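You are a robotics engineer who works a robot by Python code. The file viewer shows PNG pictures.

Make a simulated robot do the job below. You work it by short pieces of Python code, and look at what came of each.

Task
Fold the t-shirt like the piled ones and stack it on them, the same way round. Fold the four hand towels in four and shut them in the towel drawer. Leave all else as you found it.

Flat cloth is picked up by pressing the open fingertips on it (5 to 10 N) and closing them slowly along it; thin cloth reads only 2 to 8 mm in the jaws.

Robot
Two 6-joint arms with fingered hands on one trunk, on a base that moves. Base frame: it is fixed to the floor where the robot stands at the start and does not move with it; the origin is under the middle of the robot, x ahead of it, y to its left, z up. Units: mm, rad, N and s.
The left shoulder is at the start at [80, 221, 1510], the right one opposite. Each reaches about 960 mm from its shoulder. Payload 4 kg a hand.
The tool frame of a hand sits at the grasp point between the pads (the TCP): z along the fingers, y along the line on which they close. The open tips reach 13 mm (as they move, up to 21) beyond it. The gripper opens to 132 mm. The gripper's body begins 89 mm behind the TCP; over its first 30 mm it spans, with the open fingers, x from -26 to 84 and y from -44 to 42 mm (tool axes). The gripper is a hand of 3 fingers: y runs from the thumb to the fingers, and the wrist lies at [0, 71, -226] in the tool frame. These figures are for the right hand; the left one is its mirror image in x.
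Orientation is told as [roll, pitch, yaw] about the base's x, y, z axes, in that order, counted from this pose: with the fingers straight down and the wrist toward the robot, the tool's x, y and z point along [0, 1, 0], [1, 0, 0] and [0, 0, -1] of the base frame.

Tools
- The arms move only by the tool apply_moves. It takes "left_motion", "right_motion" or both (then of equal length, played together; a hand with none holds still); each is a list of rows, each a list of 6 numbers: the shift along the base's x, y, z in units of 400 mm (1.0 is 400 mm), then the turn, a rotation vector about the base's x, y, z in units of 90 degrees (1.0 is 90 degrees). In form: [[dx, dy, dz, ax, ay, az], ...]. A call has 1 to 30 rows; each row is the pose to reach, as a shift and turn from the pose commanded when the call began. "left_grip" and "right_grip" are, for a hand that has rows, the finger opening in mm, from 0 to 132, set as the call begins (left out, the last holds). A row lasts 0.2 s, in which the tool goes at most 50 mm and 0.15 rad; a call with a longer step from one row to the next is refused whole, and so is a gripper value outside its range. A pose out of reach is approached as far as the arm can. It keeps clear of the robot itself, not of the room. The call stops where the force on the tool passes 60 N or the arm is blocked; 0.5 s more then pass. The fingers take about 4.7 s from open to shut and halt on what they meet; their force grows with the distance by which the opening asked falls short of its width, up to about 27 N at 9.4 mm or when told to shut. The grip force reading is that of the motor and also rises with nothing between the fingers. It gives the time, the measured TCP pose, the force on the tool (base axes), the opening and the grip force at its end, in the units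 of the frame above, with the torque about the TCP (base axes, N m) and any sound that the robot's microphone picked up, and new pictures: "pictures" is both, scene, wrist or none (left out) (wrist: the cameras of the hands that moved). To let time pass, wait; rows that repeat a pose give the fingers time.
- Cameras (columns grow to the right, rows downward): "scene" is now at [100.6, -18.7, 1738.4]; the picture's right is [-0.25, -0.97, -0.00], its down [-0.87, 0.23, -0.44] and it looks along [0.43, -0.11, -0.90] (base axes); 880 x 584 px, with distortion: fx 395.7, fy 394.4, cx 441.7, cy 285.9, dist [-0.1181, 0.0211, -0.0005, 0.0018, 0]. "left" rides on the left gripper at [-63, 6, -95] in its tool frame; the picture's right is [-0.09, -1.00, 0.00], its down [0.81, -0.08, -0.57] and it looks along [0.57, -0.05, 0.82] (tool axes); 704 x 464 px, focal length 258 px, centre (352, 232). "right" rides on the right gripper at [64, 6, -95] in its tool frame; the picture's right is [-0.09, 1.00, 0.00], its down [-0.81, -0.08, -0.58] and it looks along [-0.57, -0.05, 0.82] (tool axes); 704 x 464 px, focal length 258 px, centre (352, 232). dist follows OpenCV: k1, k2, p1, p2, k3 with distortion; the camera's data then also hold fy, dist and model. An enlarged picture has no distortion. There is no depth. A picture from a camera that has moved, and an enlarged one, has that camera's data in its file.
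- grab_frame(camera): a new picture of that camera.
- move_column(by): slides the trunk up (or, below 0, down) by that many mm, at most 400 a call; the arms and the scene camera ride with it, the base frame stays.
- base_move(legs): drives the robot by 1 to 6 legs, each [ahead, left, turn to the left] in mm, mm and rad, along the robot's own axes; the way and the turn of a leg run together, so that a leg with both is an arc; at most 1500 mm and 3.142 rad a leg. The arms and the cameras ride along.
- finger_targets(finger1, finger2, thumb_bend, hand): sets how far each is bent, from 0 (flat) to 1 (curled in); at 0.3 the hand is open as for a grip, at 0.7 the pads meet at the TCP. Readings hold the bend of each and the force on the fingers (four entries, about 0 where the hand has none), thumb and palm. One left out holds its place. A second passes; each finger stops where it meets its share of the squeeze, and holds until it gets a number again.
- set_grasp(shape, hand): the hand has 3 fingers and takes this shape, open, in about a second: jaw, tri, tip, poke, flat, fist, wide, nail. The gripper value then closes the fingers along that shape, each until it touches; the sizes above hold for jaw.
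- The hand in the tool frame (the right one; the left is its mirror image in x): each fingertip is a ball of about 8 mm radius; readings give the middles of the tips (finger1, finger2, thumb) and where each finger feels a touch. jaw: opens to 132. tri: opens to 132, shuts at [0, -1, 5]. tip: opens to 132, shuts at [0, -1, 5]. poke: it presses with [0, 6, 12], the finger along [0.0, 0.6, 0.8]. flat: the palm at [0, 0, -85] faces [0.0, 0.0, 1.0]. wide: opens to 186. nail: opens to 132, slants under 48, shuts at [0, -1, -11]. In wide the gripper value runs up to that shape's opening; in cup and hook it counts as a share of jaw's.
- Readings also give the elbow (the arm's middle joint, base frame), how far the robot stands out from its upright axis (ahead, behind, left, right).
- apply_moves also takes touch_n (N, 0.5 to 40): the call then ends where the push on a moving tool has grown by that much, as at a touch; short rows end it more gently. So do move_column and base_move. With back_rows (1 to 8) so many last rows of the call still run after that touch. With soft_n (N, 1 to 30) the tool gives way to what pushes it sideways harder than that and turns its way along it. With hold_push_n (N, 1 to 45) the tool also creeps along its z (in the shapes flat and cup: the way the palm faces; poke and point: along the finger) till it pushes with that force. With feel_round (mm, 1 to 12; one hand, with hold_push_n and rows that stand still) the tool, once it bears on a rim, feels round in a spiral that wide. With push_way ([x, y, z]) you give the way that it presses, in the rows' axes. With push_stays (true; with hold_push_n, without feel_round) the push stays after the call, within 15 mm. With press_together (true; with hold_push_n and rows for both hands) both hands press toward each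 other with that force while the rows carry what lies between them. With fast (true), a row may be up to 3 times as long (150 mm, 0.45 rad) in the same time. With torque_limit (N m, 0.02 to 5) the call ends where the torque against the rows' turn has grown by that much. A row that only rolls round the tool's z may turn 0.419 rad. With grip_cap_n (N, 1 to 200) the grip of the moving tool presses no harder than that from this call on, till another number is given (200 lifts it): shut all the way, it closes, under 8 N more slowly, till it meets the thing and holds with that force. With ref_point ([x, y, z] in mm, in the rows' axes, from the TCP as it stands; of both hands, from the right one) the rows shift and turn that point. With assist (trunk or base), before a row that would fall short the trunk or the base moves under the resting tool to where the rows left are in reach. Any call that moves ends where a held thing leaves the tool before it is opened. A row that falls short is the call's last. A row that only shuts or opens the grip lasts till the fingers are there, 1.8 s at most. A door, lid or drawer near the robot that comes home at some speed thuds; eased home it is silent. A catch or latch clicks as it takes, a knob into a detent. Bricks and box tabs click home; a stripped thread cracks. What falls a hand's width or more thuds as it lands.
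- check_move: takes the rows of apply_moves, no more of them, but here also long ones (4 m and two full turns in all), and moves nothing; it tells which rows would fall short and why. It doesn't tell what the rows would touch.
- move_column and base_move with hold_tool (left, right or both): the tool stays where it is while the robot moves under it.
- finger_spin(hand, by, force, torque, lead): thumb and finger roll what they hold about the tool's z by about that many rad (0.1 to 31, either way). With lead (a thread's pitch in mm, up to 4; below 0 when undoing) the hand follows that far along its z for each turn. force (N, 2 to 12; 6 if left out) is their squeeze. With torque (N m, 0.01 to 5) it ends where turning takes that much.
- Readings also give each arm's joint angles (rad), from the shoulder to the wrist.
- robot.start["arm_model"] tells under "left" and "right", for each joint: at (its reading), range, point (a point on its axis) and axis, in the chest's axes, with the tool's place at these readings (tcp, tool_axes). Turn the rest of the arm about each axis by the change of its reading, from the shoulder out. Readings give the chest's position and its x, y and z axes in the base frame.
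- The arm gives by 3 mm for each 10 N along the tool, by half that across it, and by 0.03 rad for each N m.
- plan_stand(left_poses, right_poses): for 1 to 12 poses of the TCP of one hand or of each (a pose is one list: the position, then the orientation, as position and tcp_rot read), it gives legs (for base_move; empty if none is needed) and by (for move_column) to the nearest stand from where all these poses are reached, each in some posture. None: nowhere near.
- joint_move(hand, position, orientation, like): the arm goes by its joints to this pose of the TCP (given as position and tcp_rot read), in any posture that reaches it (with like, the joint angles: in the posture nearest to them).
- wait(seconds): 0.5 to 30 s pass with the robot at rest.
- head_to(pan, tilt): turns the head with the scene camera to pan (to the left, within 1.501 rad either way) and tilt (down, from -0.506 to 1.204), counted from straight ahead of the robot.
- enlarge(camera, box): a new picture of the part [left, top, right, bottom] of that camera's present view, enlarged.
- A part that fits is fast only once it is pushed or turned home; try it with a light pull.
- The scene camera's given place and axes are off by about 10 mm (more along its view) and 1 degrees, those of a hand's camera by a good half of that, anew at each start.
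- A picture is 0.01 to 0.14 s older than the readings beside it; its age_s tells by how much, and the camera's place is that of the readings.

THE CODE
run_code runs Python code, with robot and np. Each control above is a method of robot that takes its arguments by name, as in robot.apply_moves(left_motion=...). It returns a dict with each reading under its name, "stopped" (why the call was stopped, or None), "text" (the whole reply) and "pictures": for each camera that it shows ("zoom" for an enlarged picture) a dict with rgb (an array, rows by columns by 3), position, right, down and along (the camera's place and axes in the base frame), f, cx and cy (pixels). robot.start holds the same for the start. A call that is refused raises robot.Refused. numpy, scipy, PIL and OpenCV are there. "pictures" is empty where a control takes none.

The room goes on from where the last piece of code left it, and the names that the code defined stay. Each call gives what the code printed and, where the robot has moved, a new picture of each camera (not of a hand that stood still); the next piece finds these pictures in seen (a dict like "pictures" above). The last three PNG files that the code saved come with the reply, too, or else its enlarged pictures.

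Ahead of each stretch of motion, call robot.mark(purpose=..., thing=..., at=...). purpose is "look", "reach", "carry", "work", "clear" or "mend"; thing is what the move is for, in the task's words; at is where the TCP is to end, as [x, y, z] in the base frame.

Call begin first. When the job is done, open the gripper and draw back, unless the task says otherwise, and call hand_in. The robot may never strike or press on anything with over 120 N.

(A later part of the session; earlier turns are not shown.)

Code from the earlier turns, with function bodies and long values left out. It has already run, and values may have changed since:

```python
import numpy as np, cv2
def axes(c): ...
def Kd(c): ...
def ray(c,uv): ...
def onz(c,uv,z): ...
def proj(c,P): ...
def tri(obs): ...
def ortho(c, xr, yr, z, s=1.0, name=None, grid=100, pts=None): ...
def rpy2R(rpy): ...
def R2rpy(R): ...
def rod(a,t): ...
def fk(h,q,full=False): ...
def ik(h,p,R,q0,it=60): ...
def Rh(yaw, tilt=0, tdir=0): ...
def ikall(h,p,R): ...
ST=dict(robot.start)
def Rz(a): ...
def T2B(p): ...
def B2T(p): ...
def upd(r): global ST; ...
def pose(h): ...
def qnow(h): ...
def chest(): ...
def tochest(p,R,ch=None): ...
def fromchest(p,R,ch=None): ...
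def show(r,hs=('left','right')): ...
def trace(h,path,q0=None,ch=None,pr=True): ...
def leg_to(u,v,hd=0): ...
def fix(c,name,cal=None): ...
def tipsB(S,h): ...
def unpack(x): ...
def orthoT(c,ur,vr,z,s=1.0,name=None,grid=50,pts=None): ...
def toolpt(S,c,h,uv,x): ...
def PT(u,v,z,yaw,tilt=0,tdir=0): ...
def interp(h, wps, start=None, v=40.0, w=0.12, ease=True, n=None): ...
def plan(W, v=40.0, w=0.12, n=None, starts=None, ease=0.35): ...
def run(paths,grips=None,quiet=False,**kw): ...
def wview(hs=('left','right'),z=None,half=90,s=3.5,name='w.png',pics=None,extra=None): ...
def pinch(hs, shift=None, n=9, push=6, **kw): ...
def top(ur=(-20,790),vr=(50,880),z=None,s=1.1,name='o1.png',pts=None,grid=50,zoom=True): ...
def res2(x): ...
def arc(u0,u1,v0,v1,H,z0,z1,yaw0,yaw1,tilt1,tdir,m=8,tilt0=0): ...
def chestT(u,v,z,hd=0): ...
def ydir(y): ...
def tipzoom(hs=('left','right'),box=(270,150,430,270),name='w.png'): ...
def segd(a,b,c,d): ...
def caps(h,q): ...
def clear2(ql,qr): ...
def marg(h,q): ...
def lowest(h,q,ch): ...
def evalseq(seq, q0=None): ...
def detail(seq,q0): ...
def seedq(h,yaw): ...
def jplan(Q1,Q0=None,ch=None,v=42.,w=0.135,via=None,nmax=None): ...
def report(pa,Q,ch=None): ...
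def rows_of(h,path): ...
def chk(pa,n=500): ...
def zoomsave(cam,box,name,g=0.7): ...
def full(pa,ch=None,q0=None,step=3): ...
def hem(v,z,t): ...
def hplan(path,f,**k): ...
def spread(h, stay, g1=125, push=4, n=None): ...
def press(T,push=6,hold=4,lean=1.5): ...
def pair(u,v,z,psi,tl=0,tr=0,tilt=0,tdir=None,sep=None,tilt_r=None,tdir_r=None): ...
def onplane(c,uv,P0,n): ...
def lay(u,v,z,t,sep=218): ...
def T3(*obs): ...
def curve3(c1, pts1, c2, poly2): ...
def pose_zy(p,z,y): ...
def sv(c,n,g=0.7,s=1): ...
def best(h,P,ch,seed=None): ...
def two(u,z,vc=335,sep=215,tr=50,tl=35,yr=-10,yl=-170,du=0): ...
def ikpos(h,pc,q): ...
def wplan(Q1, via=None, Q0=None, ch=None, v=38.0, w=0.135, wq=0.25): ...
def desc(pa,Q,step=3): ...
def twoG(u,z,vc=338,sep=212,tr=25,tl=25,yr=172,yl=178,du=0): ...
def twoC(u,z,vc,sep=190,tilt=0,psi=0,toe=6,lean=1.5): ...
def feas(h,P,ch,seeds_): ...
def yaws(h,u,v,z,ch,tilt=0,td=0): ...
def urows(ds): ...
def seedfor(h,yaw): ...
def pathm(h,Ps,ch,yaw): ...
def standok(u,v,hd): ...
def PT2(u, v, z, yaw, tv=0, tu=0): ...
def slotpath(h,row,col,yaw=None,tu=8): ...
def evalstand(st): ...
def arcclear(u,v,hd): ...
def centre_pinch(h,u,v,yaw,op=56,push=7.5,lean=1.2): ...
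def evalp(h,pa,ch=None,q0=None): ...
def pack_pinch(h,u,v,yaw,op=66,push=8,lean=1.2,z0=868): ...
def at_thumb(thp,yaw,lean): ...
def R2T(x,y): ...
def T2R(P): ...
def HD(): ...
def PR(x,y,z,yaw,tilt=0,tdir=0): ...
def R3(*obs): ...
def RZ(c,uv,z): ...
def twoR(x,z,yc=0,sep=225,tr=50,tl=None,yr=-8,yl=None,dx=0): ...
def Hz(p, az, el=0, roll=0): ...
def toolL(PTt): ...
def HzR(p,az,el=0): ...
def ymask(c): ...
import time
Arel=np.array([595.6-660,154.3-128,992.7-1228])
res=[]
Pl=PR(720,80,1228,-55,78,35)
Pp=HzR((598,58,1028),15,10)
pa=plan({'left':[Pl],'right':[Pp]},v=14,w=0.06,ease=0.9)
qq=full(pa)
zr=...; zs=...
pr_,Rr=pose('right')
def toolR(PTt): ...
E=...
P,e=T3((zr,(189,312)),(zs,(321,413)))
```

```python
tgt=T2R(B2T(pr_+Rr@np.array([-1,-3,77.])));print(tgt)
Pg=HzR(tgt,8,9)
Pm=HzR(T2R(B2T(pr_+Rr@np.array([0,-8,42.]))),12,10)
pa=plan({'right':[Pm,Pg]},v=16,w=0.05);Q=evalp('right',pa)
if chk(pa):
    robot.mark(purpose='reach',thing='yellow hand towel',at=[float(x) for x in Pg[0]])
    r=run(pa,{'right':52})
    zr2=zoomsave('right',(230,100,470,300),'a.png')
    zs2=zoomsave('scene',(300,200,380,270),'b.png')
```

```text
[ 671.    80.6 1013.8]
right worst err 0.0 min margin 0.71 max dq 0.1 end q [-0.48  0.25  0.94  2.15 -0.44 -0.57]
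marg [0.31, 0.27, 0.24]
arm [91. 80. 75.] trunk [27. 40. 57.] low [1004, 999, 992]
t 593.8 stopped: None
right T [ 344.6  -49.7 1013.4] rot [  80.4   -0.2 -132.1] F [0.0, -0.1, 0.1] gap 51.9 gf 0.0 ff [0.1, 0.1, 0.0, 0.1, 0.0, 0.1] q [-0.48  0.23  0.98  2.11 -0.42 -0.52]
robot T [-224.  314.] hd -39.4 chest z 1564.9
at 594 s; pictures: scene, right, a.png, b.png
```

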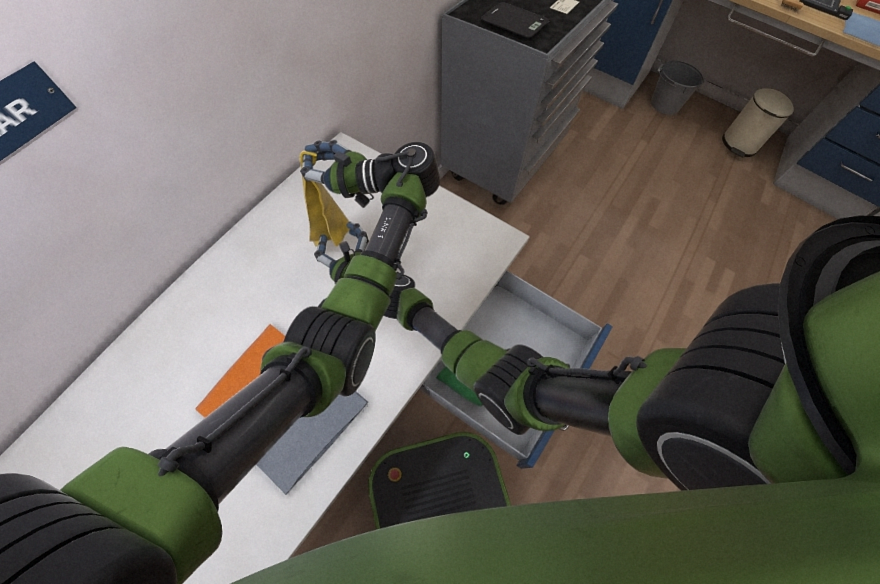

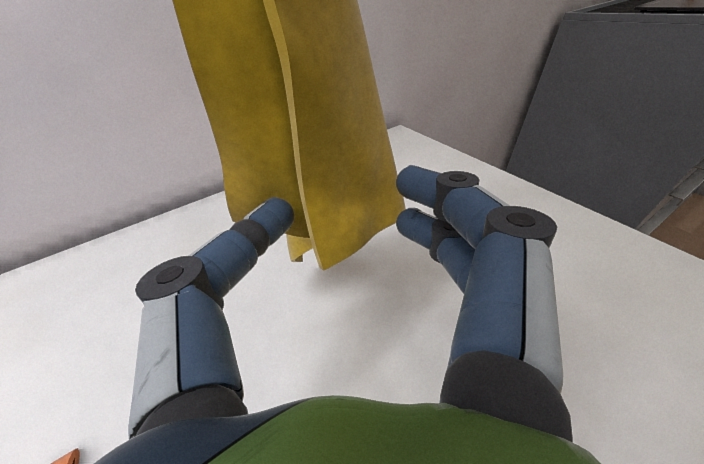

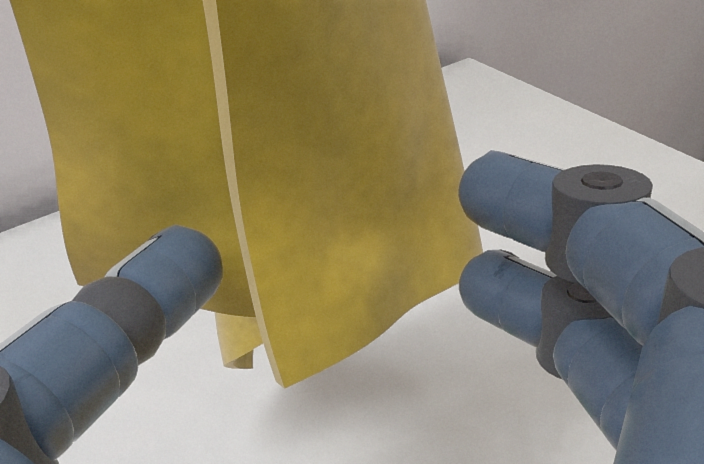

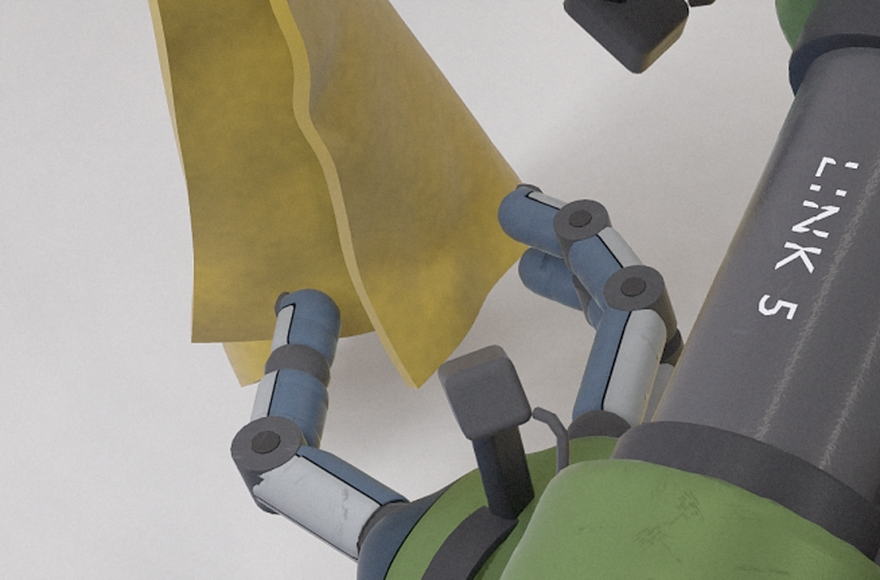

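```python
pr_,Rr=pose('right')
P,e=T3((zr2,(282,386)),(zs2,(416,388)));print('A',T2R(P),e,toolR(P))
P,e=T3((zr2,(282,386)),(zr,(291,358)));print('A',T2R(P),e,toolR(P))
E=curve3(zr2,[(282,386),(266,340),(252,295),(243,250),(232,180),(220,90)],zs2,[(416,388),(385,345),(360,300),(343,240),(330,170),(302,115),(300,60)])
for p in E: print('edge',p[3],toolR(p[:3]))
print('bottom',[toolR(B2T(p)).tolist() for p in onz(zr2,[(282,386),(340,362),(385,333),(420,303)],P[2])])
print('tips check',toolR(T3((zr2,(192,257)),(zs2,(312,316)))[0]),ST['right_fingertips'])
```

```text
A [ 630.2   84.6 1028. ] [11.7  5.7] [  7.9  -9.7 -40.9]
A [657.1  99.8 991.2] [17.9  9.1] [-23.6 -21.2  -6.5]
edge 0.0 [ -1.  -11.8 -28.9]
edge 0.0 [  5.7 -13.8 -24.9]
edge 0.0 [ 13.7 -14.9 -23.2]
edge 0.0 [ 19.4 -15.8 -18.7]
edge 0.1 [ 30.8 -15.3 -17.3]
edge 0.1 [ 44.2 -14.1 -18.1]
bottom [[-23.2, -17.9, -4.5], [-22.3, -5.0, 1.1], [-21.0, 5.6, 8.9], [-19.5, 14.6, 17.9]]
tips check [  9.8 -30.5  -3.8] [[13.0, 32.9, 5.3], [-12.4, 33.7, 4.2], [0.5, -35.2, 3.8]]
at 594 s; pictures: none, as the robot has not moved
```

```python
path=[(pr_+Rr@np.array([0,-2,6.])*min(1,(i+1)/4),Rr) for i in range(11)]
r=run({'right':path},{'right':0})
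zr2=zoomsave('right',(230,100,470,300),'a.png')
```

```text
t 597.9 stopped: None
right T [ 351.2  -51.  1012.9] rot [  80.4   -0.2 -132.2] F [0.1, 0.4, 0.1] gap 0.0 gf 19.3 ff [0.0, 0.0, 0.0, 0.0, 0.0, 0.0] q [-0.48  0.26  0.94  2.13 -0.43 -0.55]
robot T [-224.  314.] hd -39.4 chest z 1564.9
at 598 s; pictures: scene, right, a.png
```

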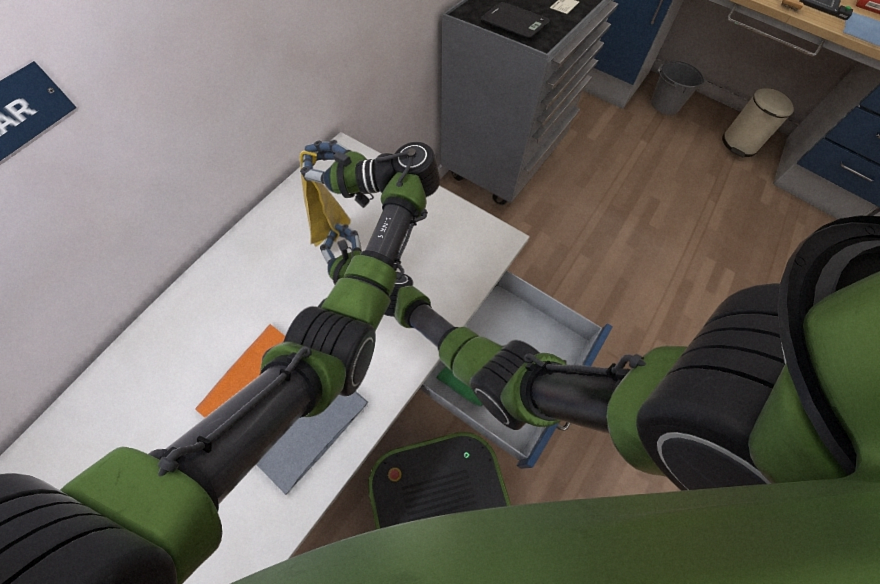

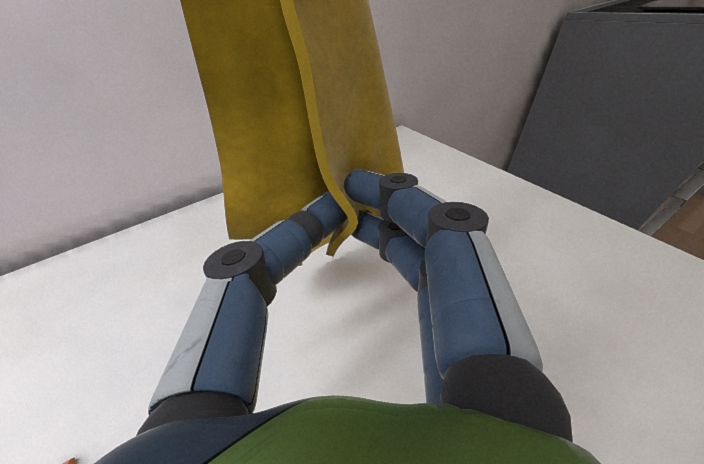

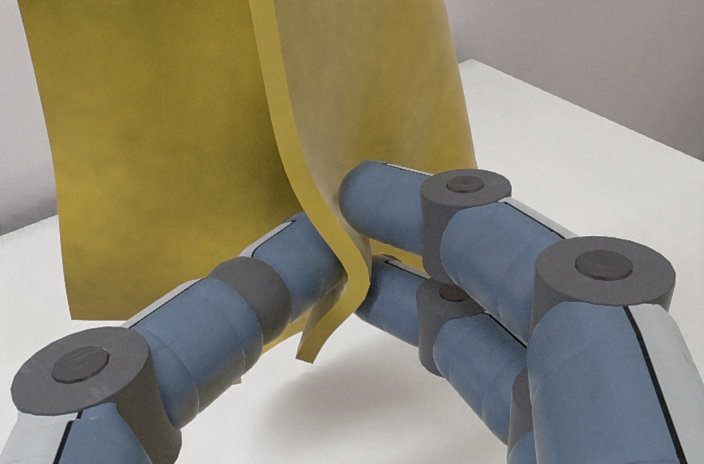

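```python
def sw(mid,th,sep,ol,orr,dx=0):
    d=np.array([dx,np.sin(np.radians(th)),np.cos(np.radians(th))]);d=d/np.linalg.norm(d)*sep/2
    return {'left':PR(*(np.array(mid)+d),*ol),'right':PR(*(np.array(mid)-d),*orr)}
P_=[sw((670,58,1130),28,214,(-38,72,24),(-60,75,6),0.15),sw((625,28,1138),60,214,(-14,63,11),(-33,65,3),0.07),sw((570,-10,1130),90,221,(6,55,0),(-6,55,0))]
pa=plan({h:[p[h] for p in P_] for h in ('left','right')},v=26,w=0.09,ease=0.6)
qq=full(pa,step=2);print(len(pa['left']),[round(np.linalg.norm(a[0]-b[0])) for a,b in zip(pa['left'],pa['right'])])
CD=550
path=[(CD-5,1077,-10,221,50,None,-6),(CD+70,1015,-10,221,45,None,-6),(CD+160,962,-10,221,42,None,-6),(CD+130,948,-10,221,40,None,-6),(CD+75,906,-10,221,35,None,-6),(CD+12,847,-10,221,27,None,-6)]
o,q=evalseq([(chest(),twoR(*p)) for p in path],qq);print(o.round(2).T.tolist())
```

```text
left worst err 0.2 min margin 0.11 max dq 0.08 end q [-0.32  0.03  2.03 -0.02 -1.78  0.38]
right worst err 0.1 min margin 0.22 max dq 0.19 end q [-0.26  0.01  2.05 -0.   -1.79  0.33]
clear [69. 61. 53. 46. 42. 40. 37. 36. 38. 40. 43. 47. 51.] trunk 27.0
25 [218, 216, 215, 213, 212, 212, 212, 213, 215, 215, 215, 215, 214, 213, 213, 214, 215, 215, 215, 216, 216, 217, 218, 220, 221]
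[[0.01, 0.19, 0.04, 0.01, 0.03, 0.11], [0.26, 0.36, 0.59, 0.54, 0.52, 0.52], [50.93, 50.88, 50.94, 50.93, 50.94, 50.97], [19.74, 68.48, 156.17, 135.9, 109.67, 96.94], [1133.75, 1102.68, 1054.92, 1044.17, 1009.54, 959.88]]
at 598 s; pictures: none, as the robot has not moved
```

```python
if chk(pa):
    robot.mark(purpose='work',thing='yellow hand towel',at=[float(x) for x in P_[-1]['right'][0]])
    r=run(pa)
    time.sleep(1.5)
    zs=zoomsave('scene',(290,170,470,330),'b.png')
```

```text
t 604.8 stopped: None
left T [ 279.8   29.9 1130.2] rot [ -8.6 -54.1 -39.6] F [1.0, -0.2, -1.5] gap 0.0 gf 27.4 ff [0.1, 0.0, 0.1, 0.1, 0.0, 0.1] q [-0.31  0.02  2.04 -0.01 -1.79  0.38]
right T [ 139.6 -141.1 1130.4] rot [  9.  -54.3 -60.8] F [0.7, 0.8, -0.5] gap 0.0 gf 26.8 ff [0.1, 0.1, 0.0, 0.0, 0.0, 0.1] q [-0.26  0.01  2.06  0.   -1.79  0.33]
robot T [-224.  314.] hd -39.4 chest z 1564.9
at 606 s; pictures: scene, right, left, b.png
```

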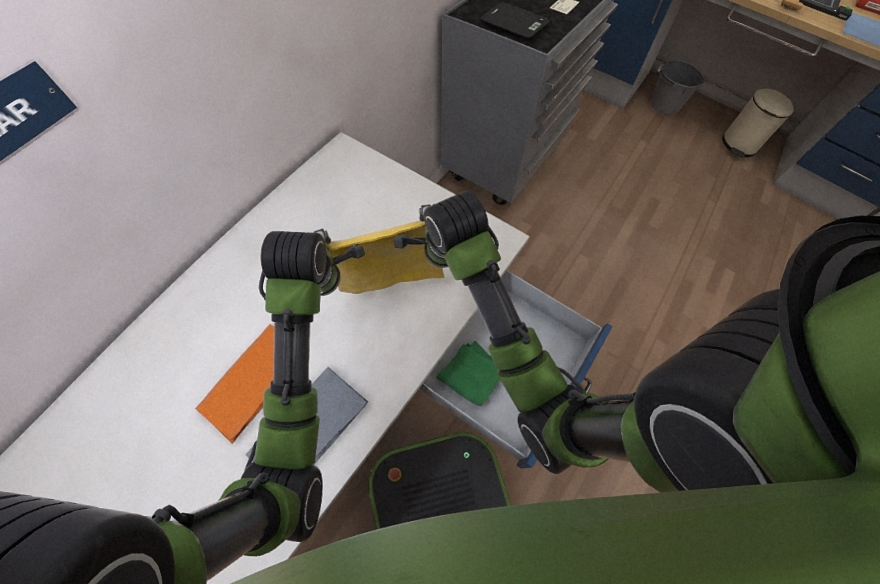

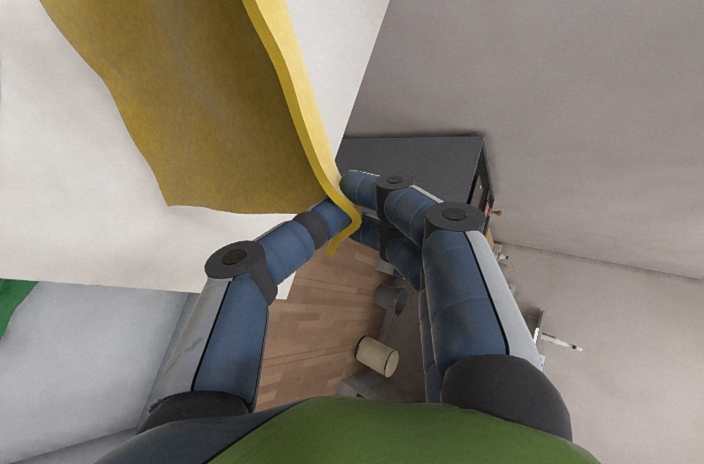

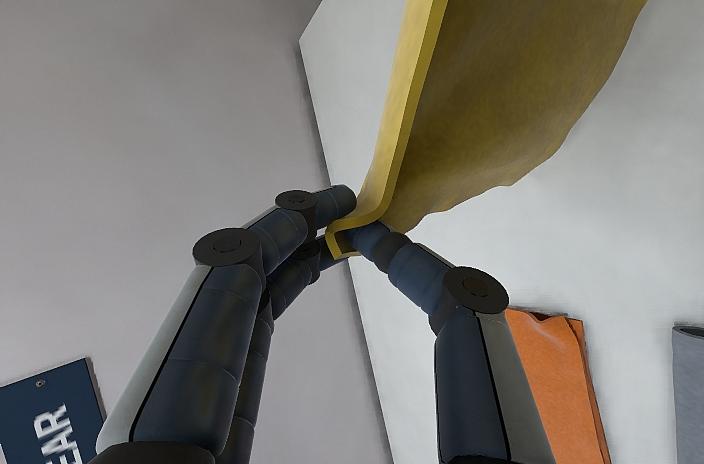

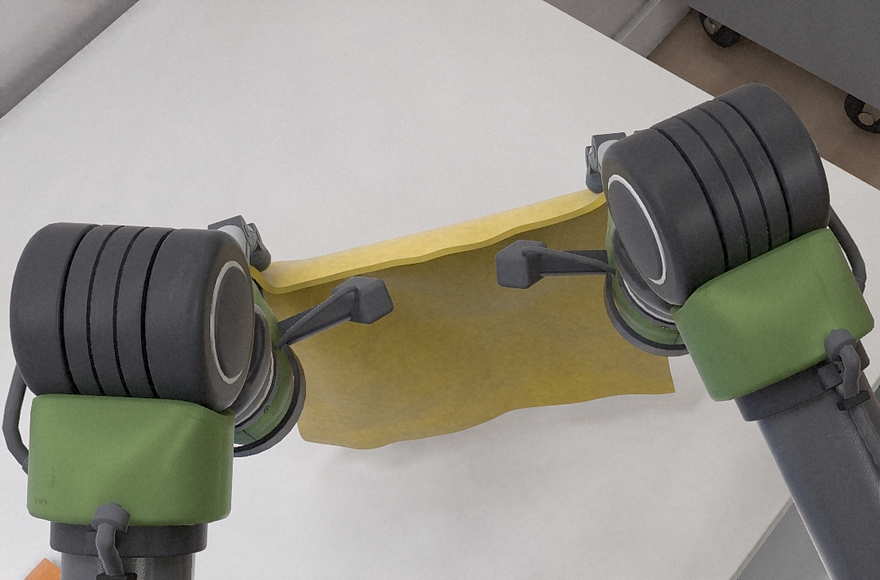

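```python
cr=fix(robot.grab_frame(camera='right')['pictures']['right'],'right');cl=fix(robot.grab_frame(camera='left')['pictures']['left'],'left')
print('right bottom',R3((cr,(167,206)),(zs,(674,393))));print('left bottom',R3((cl,(512,185)),(zs,(303,440))))
path=[(570,1085,-10,220,51,None,-6),(598,1048,-10,220,47,None,-6),(655,1000,-10,220,42,None,-6),(722,962,-10,220,38,None,-6)]
pa=hplan(path,twoR,v=22,w=0.08,ease=0.5);qq=full(pa)
if chk(pa):
    robot.mark(purpose='work',thing='yellow hand towel',at=[float(x) for x in pa['right'][-1][0]])
    r=run(pa)
    zs=zoomsave('scene',(290,170,490,330),'b.png')
```

```text
right bottom (array([ 569.9, -157. ,  860.5]), array([0.2, 0.3]))
left bottom (array([598.7, 120.1, 869.9]), array([2.8, 3.8]))
right worst err 0.2 min margin 0.23 max dq 0.11 end q [-0.16  0.59  0.83  0.07 -1.44  0.23]
left worst err 0.2 min margin 0.23 max dq 0.11 end q [-0.2   0.6   0.8   0.07 -1.42  0.27]
clear [51. 50. 50. 50. 50.] trunk 31.0
t 609.2 stopped: None
right T [ 257.5 -237.   962. ] rot [  5.  -38.  -57.9] F [0.3, 0.2, -0.4] gap 0.0 gf 26.6 ff [0.0, 0.0, 0.0, 0.0, 0.1, 0.1] q [-0.16  0.56  0.87  0.07 -1.45  0.23]
left T [397.  -67.5 961.9] rot [ -4.5 -38.1 -42.7] F [0.5, 0.6, -1.3] gap 0.0 gf 27.4 ff [0.0, 0.1, 0.0, 0.0, 0.0, 0.0] q [-0.2   0.58  0.85  0.07 -1.44  0.27]
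robot T [-224.  314.] hd -39.4 chest z 1564.9
at 609 s; pictures: scene, right, left, b.png
```

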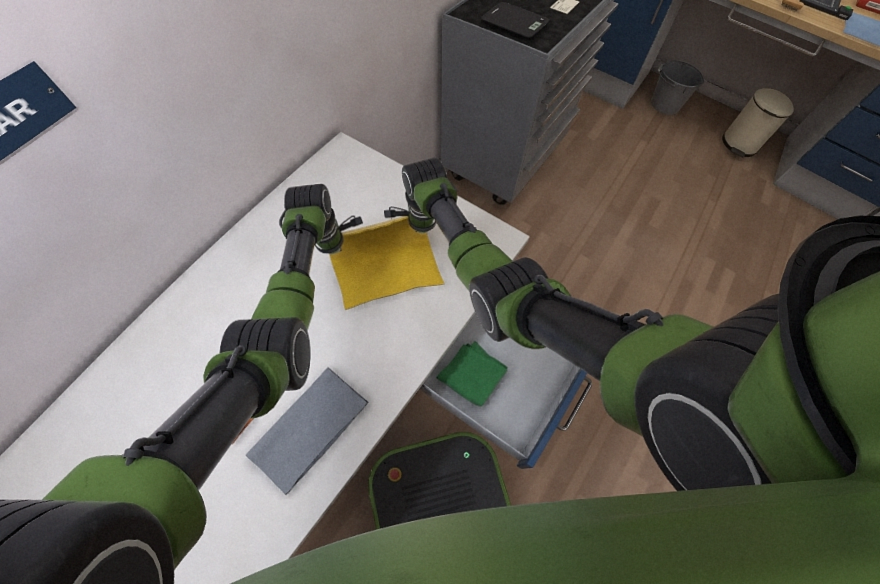

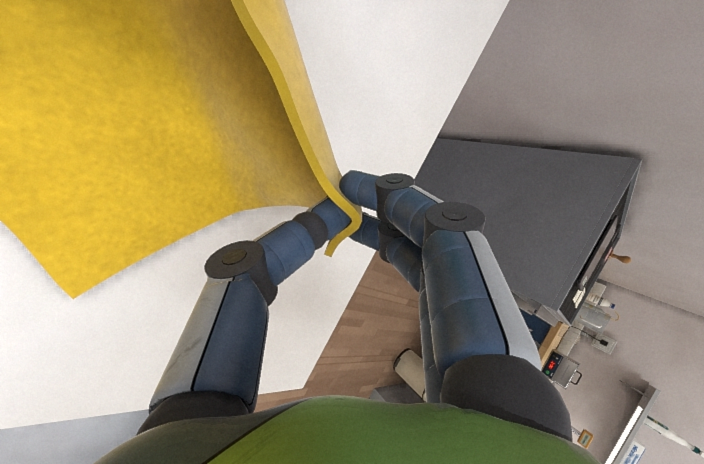

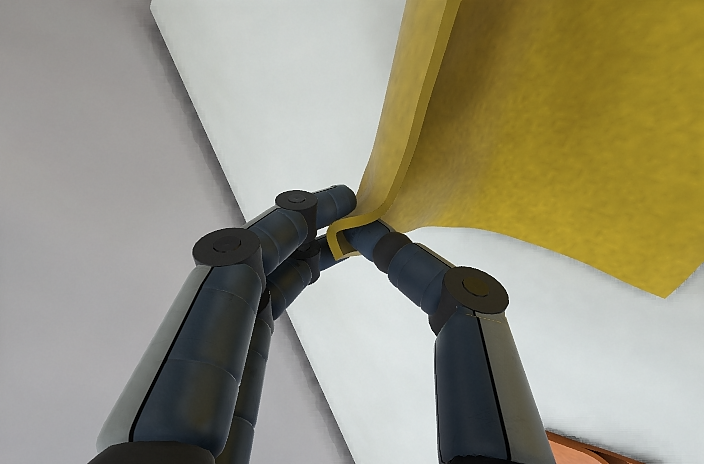

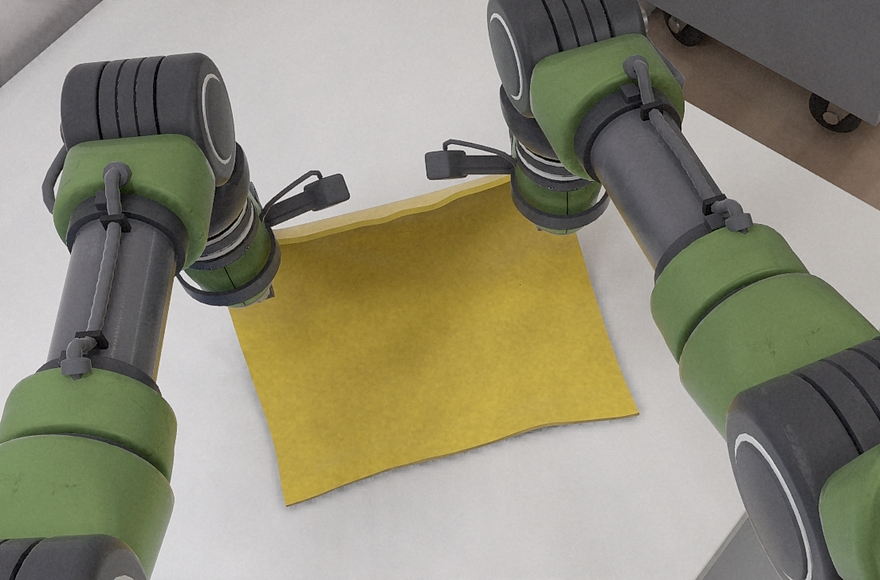

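```python
cr=fix(robot.grab_frame(camera='right')['pictures']['right'],'right');cl=fix(robot.grab_frame(camera='left')['pictures']['left'],'left')
print('right',RZ(cr,[(73,298)],822),RZ(zs,[(638,413)],822),R3((cr,(73,298)),(zs,(638,413))))
print('left',RZ(cl,[(665,297)],822),RZ(zs,[(287,504)],822),R3((cl,(665,297)),(zs,(287,504))))
print(RZ(zs,[(380,472),(460,450),(540,425),(590,420),(230,310),(580,237)],822))
print(RZ(cr,[(160,248),(230,215),(0,222)],822),RZ(cl,[(580,266),(490,233),(703,262)],822))
for h,c,uv in (('right',cr,(329,255)),('left',cl,(345,257))):
    p,R=pose(h);P=onplane(c,[uv],p,R[:,1])[0];print(h,((P-p)@R).round(1))
```

```text
right [[ 573.3 -155.7  822. ]] [[ 573.1 -157.9  822. ]] (array([ 573.2, -157.1,  821.1]), array([1.7, 1.2]))
left [[565.4 123.8 822. ]] [[566.4 118.2 822. ]] (array([566.3, 120.3, 824.3]), array([4.9, 3.4]))
[[ 574.6   45.6  822. ]
 [ 577.2  -17.2  822. ]
 [ 582.4  -81.6  822. ]
 [ 576.7 -120.2  822. ]
 [ 747.   136.8  822. ]
 [ 743.6 -153.9  822. ]]
[[ 632.8 -149.7  822. ]
 [ 689.3 -149.5  822. ]
 [ 579.2  -94.8  822. ]] [[610.2 128.8 822. ]
 [672.1 135.5 822. ]
 [567.7  95.1 822. ]]
right [ 32.4   0.  -62.8]
left [44.4 -0.  32.9]
at 609 s; pictures: none, as the robot has not moved
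```

```python
CD=573
path=[(CD+130,948,-11,220,37,None,-6),(CD+75,906,-12,220,33,None,-6,None,-2),(CD+25,857,-13,221,29,None,-6,None,-4),(CD+12,847,-13,221,27,None,-6,None,-4)]
pa=hplan(path,twoR,v=20,w=0.08,ease=0.6);qq=full(pa)
if chk(pa):
    robot.mark(purpose='work',thing='yellow hand towel',at=[float(x) for x in pa['right'][-1][0]])
    r=run(pa)
    zs=zoomsave('scene',(290,190,490,340),'b.png')
```

```text
right worst err 0.2 min margin 0.53 max dq 0.03 end q [-0.19  0.36  0.88  0.11 -1.45  0.25]
left worst err 0.2 min margin 0.54 max dq 0.03 end q [-0.25  0.37  0.87  0.12 -1.44  0.31]
clear [50. 50. 50. 51. 51.] trunk 119.0
t 612.3 stopped: None
right T [ 150.7 -154.4  846.7] rot [  3.  -26.8 -56.8] F [0.9, 0.4, -0.4] gap 0.0 gf 26.9 ff [0.1, 0.1, 0.1, 0.1, 0.0, 0.0] q [-0.19  0.36  0.89  0.11 -1.45  0.25]
left T [287.9  19.  847.8] rot [ -3.1 -26.7 -43.5] F [1.5, -0.6, 0.0] gap 0.0 gf 26.8 ff [0.1, 0.1, 0.0, 0.1, 0.1, 0.1] q [-0.24  0.36  0.88  0.12 -1.45  0.3 ]
robot T [-224.  314.] hd -39.4 chest z 1564.9
at 612 s; pictures: scene, right, left, b.png
```

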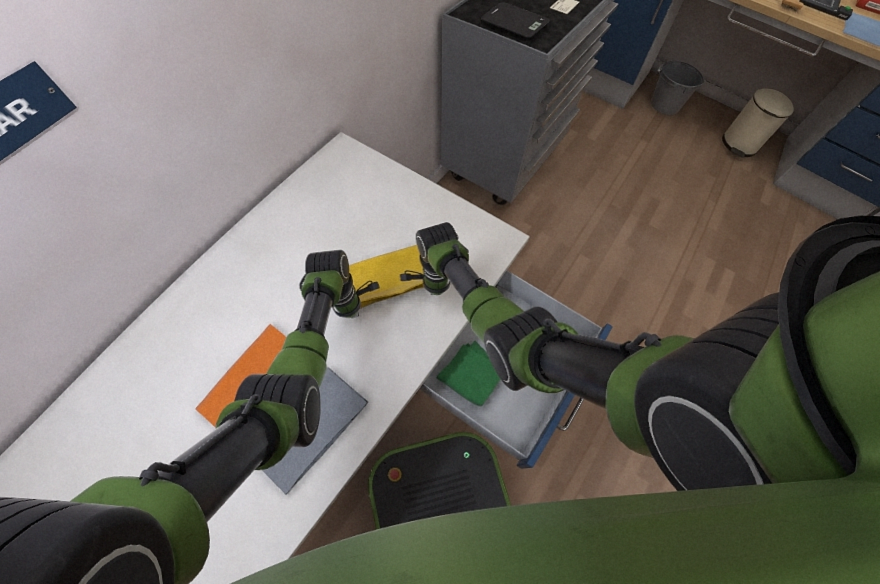

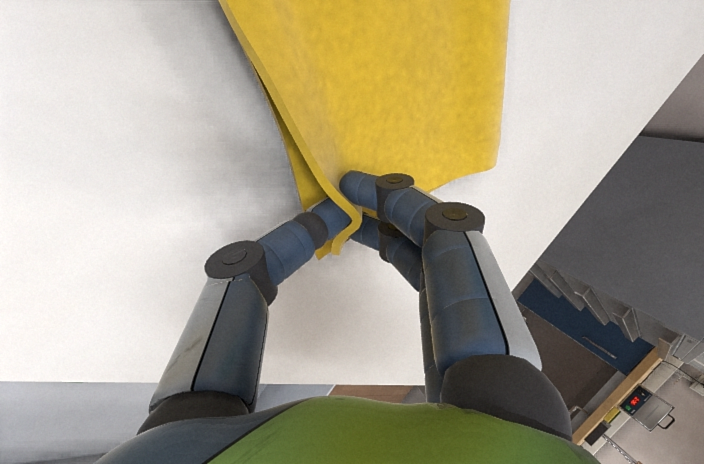

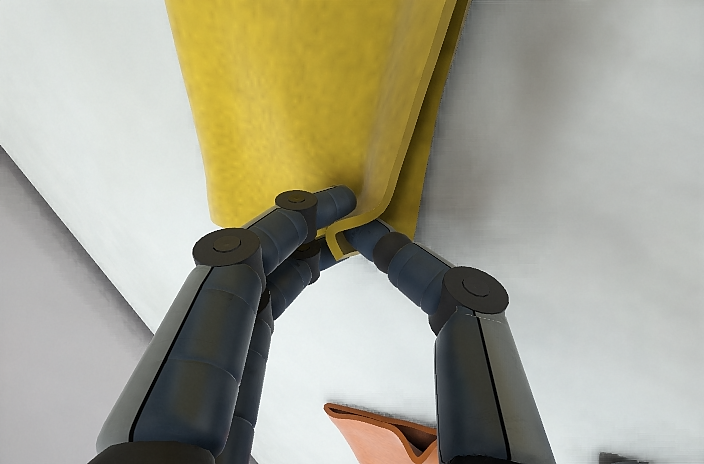

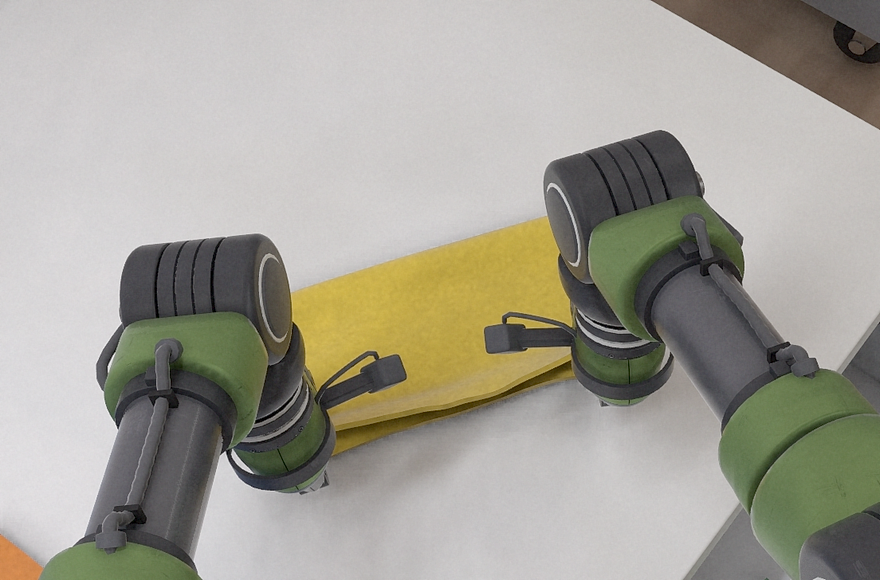

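```python
import linecache
ks=[k for k in linecache.cache if not k.startswith('/')]
src={k:''.join(linecache.cache[k][2]) for k in ks if len(linecache.cache[k])>2}
print(T2R([365,338,0]),T2R([172,337,0]),R2T(655,-13))
def chz(z): c=chest();return (np.r_[c[0][:2],z],c[1])
def seqm(h,Ps,ch,seed):
    q=np.array(seed,float);out=[]
    for P in Ps:
        q,e=ik(h,*tochest(*P,ch),q,150);o='left' if h=='right' else 'right'
        cl_=clear2(*((qnow(o),q) if h=='right' else (q,qnow(o))))
        out.append(f'{marg(h,q):.2f}/{e:.0f}/t{cl_[1]:.0f}')
    return ' '.join(out)
for z in (1400,1430,1465,1500):
    ch=chz(z);print('chest',z)
    print(' R',seqm('right',[PT(274,-112,950,50.6),PT(274,-112,835,50.6),PT2(200,-200,995,75,-8,5),PT2(130,-255,955,90,-32,3),PT2(130,-110,872,90,-32,1),PT2(130,30,860,90,-29,0),PT(146,-24,840,85),PT2(0,-215,935,87,0,12),PT2(-92,-225,830,90,0,6),PT2(-70,-225,697,90,0,-1)],ch,[-0.1,0.4,1.2,-0.3,-1.4,-1.2]))
    print(' L',seqm('left',[PT(365,338,950,90),PT(365,338,835,90),PT2(330,330,995,90,8,5),PT2(290,320,955,90,32,3),PT2(290,175,872,90,32,1),PT2(290,35,860,90,29,0)],ch,[0.1,0.2,1.5,0.3,-1.4,2.2]))
    print(' L2',seqm('left',[PT(365,338,950,90),PT(365,338,835,90),PT2(250,100,995,90,-8,5),PT2(130,-200,955,90,-32,3),PT2(130,-60,872,90,-32,1),PT2(130,80,860,90,-29,0)],ch,[0.1,0.2,1.5,0.3,-1.4,2.2]))
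```

```text
[439.7 392.8   0. ] [291.3 269.4   0. ] [ 273.551 -112.134]
chest 1400
 R 0.05/0/t117 -0.10/37/t117 0.28/0/t117 0.71/0/t75 0.48/0/t31 0.19/0/t10 0.31/0/t48 0.49/0/t37 0.59/0/t-10 0.74/0/t23
 L 0.07/0/t85 0.32/0/t57 0.00/3/t67 0.00/11/t46 0.26/0/t82 0.46/0/t120
 L2 0.07/0/t85 0.32/0/t57 0.38/0/t46 0.36/0/t63 0.41/0/t14 0.55/0/t-10
chest 1430
 R 0.13/0/t117 -0.32/24/t117 0.00/317/t117 0.00/298/t117 0.00/370/t97 0.00/412/t97 0.00/354/t117 0.00/221/t61 0.00/192/t10 0.00/261/t67
 L 0.14/0/t75 0.39/0/t56 0.07/0/t51 0.05/0/t35 0.34/0/t79 0.47/0/t120
 L2 0.14/0/t75 0.39/0/t56 0.43/0/t36 0.38/0/t61 0.35/0/t15 0.56/0/t-10
chest 1465
 R 0.23/0/t117 -0.32/42/t117 0.00/334/t117 0.00/321/t117 0.00/452/t117 0.00/456/t117 0.00/377/t117 0.00/229/t55 0.00/202/t12 0.00/285/t87
 L 0.21/0/t65 0.47/0/t57 0.16/0/t36 0.16/0/t27 0.44/0/t77 0.49/0/t120
 L2 0.21/0/t65 0.47/0/t57 0.50/0/t27 0.29/0/t60 0.29/0/t16 0.51/0/t-10
chest 1500
 R -0.00/0/t117 0.08/59/t117 0.47/0/t117 0.82/0/t72 0.57/0/t39 0.31/0/t16 0.54/0/t53 0.72/0/t20 0.69/0/t-6 0.47/0/t65
 L 0.29/0/t59 0.55/0/t62 0.25/0/t24 0.26/0/t21 0.55/0/t79 0.50/0/t120
 L2 0.29/0/t59 0.55/0/t62 0.57/0/t20 0.21/0/t61 0.24/0/t18 0.48/0/t-10
at 612 s; pictures: none, as the robot has not moved
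```

```python
for z in (1565,1400,1370,1340):
    ch=chz(z);print('chest',z)
    print(' L',seqm('left',[PR(570,30,905,70,18,0),PR(610,0,890,90,8,0),PR(655,-13,853,90),PR(655,-13,835,90),PR(650,-15,900,90,5,0)],ch,[-0.2,0.4,1.2,0.3,-1.4,1.6]))
    print(' R',seqm('right',[PR(520,-300,930,50,25,0)],ch,[-0.1,0.4,1.2,-0.3,-1.4,-0.6]),seqm('right',[PR(520,-380,930,80,25,0)],ch,[-0.1,0.4,1.2,-0.3,-1.4,-1.2]))
for z in (1370,1400,1440,1465):
    ch=chz(z);print('chest',z)
    for u in (170,220):
        print(' L2',u,seqm('left',[PT2(250,-130,990,60,-12,10),PT2(u,-200,985,90,-20,6),PT2(u,-205,955,90,-32,3),PT2(u,-135,908,90,-36,2),PT2(u,-60,872,90,-32,1),PT2(u,80,860,90,-29,0),PT2(u,122,864,90,-28,0)],ch,[-0.2,0.4,1.2,0.3,-1.4,1.6]),'| R',seqm('right',[PT(u+16,26,930,85),PT(u+16,26,840,85)],ch,[-0.4,0.4,1.2,-0.3,-1.4,-1.6]))
```

```text
chest 1565
 L 0.74/0/t86 0.43/0/t120 -0.32/60/t120 -0.32/72/t120 0.04/8/t120
 R 0.42/0/t45 0.84/0/t35
chest 1400
 L 0.34/0/t85 0.54/0/t120 0.52/0/t120 0.44/0/t120 0.56/0/t120
 R 0.01/0/t61 0.45/0/t48
chest 1370
 L 0.28/0/t91 0.47/0/t120 0.56/0/t120 0.57/0/t120 0.49/0/t120
 R 0.00/20/t71 0.38/0/t58
chest 1340
 L 0.21/0/t98 0.41/0/t120 0.50/0/t120 0.54/0/t120 0.43/0/t120
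 R 0.00/43/t82 0.30/0/t69
chest 1370
 L2 170 0.54/0/t120 0.25/0/t108 0.41/0/t86 0.45/0/t45 0.54/0/t22 0.52/0/t-17 0.45/0/t-33 | R 0.03/0/t70 0.21/0/t58
 L2 220 0.54/0/t120 0.35/0/t120 0.54/0/t109 0.51/0/t66 0.61/0/t40 0.61/0/t-8 0.54/0/t-24 | R 0.09/0/t99 0.27/0/t90
chest 1400
 L2 170 0.60/0/t120 0.27/0/t102 0.47/0/t82 0.39/0/t44 0.48/0/t22 0.61/0/t-17 0.53/0/t-33 | R 0.09/0/t65 0.27/0/t57
 L2 220 0.60/0/t120 0.38/0/t120 0.49/0/t106 0.46/0/t65 0.56/0/t39 0.69/0/t-9 0.62/0/t-25 | R 0.14/0/t95 0.33/0/t90
chest 1440
 L2 170 0.69/0/t120 0.31/0/t96 0.37/0/t79 0.32/0/t44 0.41/0/t23 0.66/0/t-17 0.66/0/t-32 | R 0.17/0/t60 0.36/0/t58
 L2 220 0.69/0/t120 0.43/0/t119 0.41/0/t104 0.40/0/t66 0.50/0/t41 0.76/0/t-7 0.74/0/t-23 | R 0.22/0/t91 0.43/0/t94
chest 1465
 L2 170 0.75/0/t120 0.34/0/t93 0.32/0/t79 0.28/0/t45 0.37/0/t24 0.63/0/t-15 0.74/0/t-31 | R 0.22/0/t58 0.42/0/t60
 L2 220 0.75/0/t120 0.47/0/t117 0.36/0/t105 0.36/0/t68 0.46/0/t43 0.73/0/t-5 0.82/0/t-21 | R 0.28/0/t90 0.50/0/t99
at 612 s; pictures: none, as the robot has not moved
```

```python
p1=twoR(CD+10,847,-13,221,27,None,-6,None,-4);p2=twoR(CD-30,853,-13,223,27,None,-6,None,-4)
pa=plan({h:[p1[h]] for h in p1},n=4)
WL=[p2['left'],PR(535,85,893,35,24,0),PR(595,10,905,90,10,0)]
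WR=[p2['right'],PR(525,-190,895,20,27,0),PR(520,-370,955,76,24,0)]
pb=plan({'left':WL,'right':WR},v=32,w=0.11,starts={h:pa[h][-1] for h in pa})
pa={h:pa[h]+pb[h] for h in pa};qq=full(pa)
if chk(pa):
    robot.mark(purpose='clear',thing='yellow hand towel',at=[float(x) for x in WL[-1][0]])
    r=run(pa,{'left':38,'right':38})
    robot.mark(purpose='reach',thing='yellow hand towel',at=[float(x) for x in PR(655,-13,835,90)[0]])
    r=upd(robot.move_column(by=-150,hold_tool='both'));show(r)
    zs=zoomsave('scene',(290,170,520,340),'b.png')
```

```text
right worst err 0.0 min margin 0.3 max dq 0.13 end q [ 0.22 -0.01  1.63 -0.63 -1.3  -1.33]
left worst err 0.0 min margin 0.44 max dq 0.14 end q [-0.29  0.37  1.01  0.7  -1.11  1.56]
clear [ 51.  51.  60. 105. 168. 203. 231. 261.] trunk 36.0
t 618.0 stopped: None
right T [ -58.3 -302.9  955.2] rot [-23.1  -5.6  27.1] F [0.2, 0.1, -0.5] gap 39.0 gf 0.1 ff [0.0, 0.0, 0.0, 0.0, 0.1, 0.0] q [ 0.22 -0.02  1.64 -0.64 -1.31 -1.33]
left T [241.6 -56.6 904.8] rot [-9.8 -0.1 39.8] F [0.3, 0.1, -0.3] gap 39.0 gf 0.0 ff [0.1, 0.0, 0.0, 0.0, 0.1, 0.0] q [-0.29  0.37  1.02  0.7  -1.12  1.56]
robot T [-224.  314.] hd -39.4 chest z 1564.9
t 620.8 stopped: None
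left T [241.7 -56.3 904.8] rot [-9.7  0.1 39.9] F [0.0, 0.0, 0.0] gap 39.0 gf 0.0 ff [0.0, 0.0, 0.0, 0.0, 0.0, 0.1] q [-0.28  0.33  1.5   0.62 -1.47  1.85]
right T [ -58.1 -302.7  955.7] rot [-23.1  -5.5  27.1] F [0.4, 0.4, -0.5] gap 39.0 gf 0.1 ff [0.0, 0.0, 0.1, 0.1, 0.0, 0.0] q [ 0.22  0.04  2.01 -0.61 -1.66 -1.58]
robot T [-224.  314.] hd -39.4 chest z 1418.2
at 621 s; pictures: scene, right, left, b.png
```

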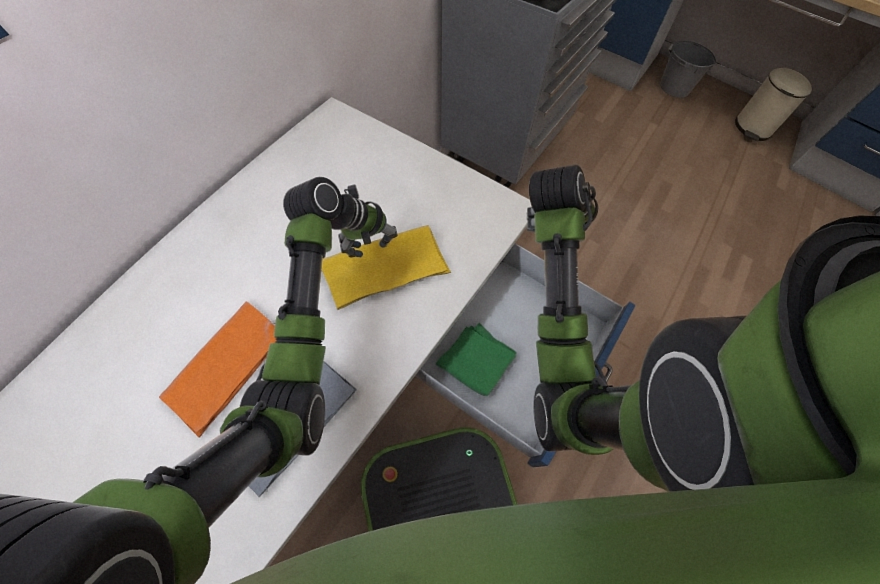

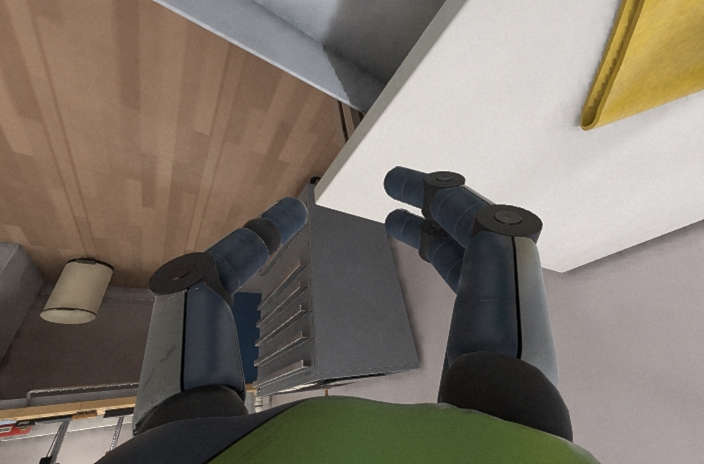

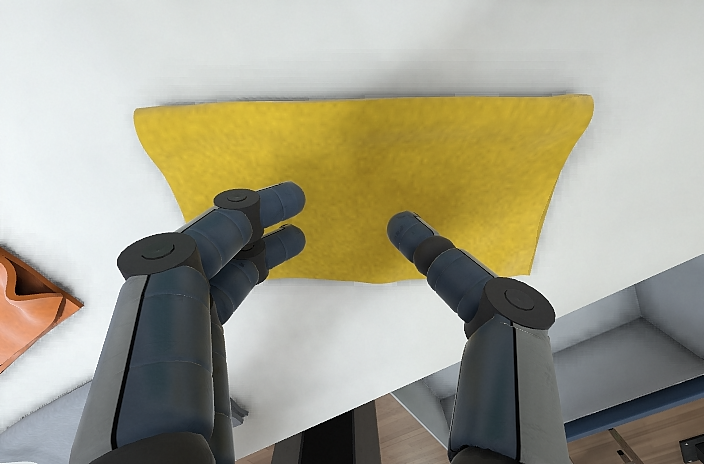

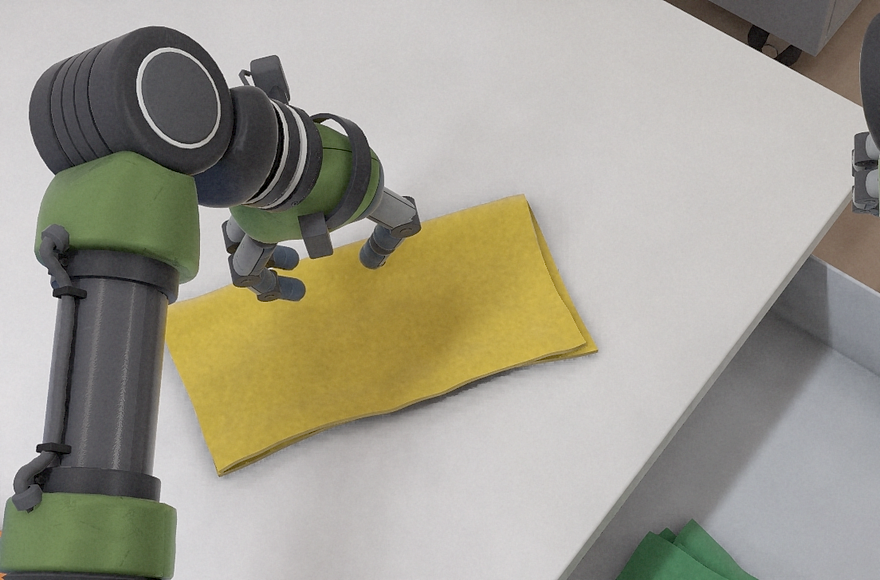

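```python
cl=fix(robot.grab_frame(camera='left')['pictures']['left'],'left')
print(RZ(zs,[(220,472),(586,344),(597,351),(523,195),(167,330),(400,405),(550,275)],827))
print(RZ(cl,[(135,115),(593,100),(530,275),(185,220),(380,283),(360,99),(165,180),(558,185)],828))
for k in ('code176','code177','code178','code179','code180','code181','code182'):
    if 'centre_pinch' in src[k] or 'lift' in src[k]: print(k,src[k][:700])
```

```text
[[ 499.6  112.7  827. ]
 [ 531.6 -153.2  827. ]
 [ 524.2 -159.3  827. ]
 [ 667.3 -140.9  827. ]
 [ 618.9  133.4  827. ]
 [ 518.   -15.4  827. ]
 [ 593.8 -142.9  827. ]]
[[ 629.8  147.7  828. ]
 [ 664.  -143.8  828. ]
 [ 528.4 -154.8  828. ]
 [ 559.2  129.9  828. ]
 [ 511.4  -24.8  828. ]
 [ 651.3    6.8  828. ]
 [ 589.   138.1  828. ]
 [ 607.9 -145.   828. ]]
code180 
cr=fix(seen['right'],'right');print([B2T(onz(cr,np.array(p,float),z))[0].round().tolist() for p,z in [((95,68),835),((596,20),835),((340,38),828),((340,250),829),((198,240),829),((535,200),829)]])
r=centre_pinch('right',290,-97,89.5)
tipzoom(('right',),box=(200,90,500,320))
at 621 s; pictures: none, as the robot has not moved
```

```python
u_,v_=R2T(588,-6.5);print(u_,v_)
robot.mark(purpose='reach',thing='yellow hand towel',at=[float(x) for x in T2B([u_,v_,832])])
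r=centre_pinch('left',u_,v_,96.5+HD())
tipzoom(('left',),box=(200,90,500,320))
```

```text
225.8331783609409 -64.57515844287681
left worst err 0.0 min margin 0.57 max dq 0.1 end q [-0.31  0.42  1.23  0.62 -1.37  1.96]
t 623.3 stopped: None
left T [226.3 -65.  839.7] rot [ 0.  -1.  46.1] F [0.1, 0.5, 8.6] gap 56.2 gf 0.1 ff [0.0, 0.1, 0.0, 0.0, 0.0, 0.0] q [-0.31  0.42  1.2   0.63 -1.35  1.93]
robot T [-224.  314.] hd -39.3 chest z 1418.3
torque tool [0.021 0.007 0.01 ]
t 628.7 stopped: None
left T [226.2 -64.7 839.8] rot [ 0.  -1.1 46.2] F [0.4, 0.7, 7.4] gap 7.9 gf 26.8 ff [0.0, 0.0, 0.1, 0.0, 0.0, 0.0] q [-0.31  0.42  1.2   0.63 -1.35  1.93]
robot T [-224.  314.] hd -39.4 chest z 1418.2
at 629 s; pictures: scene, left, w.png
```

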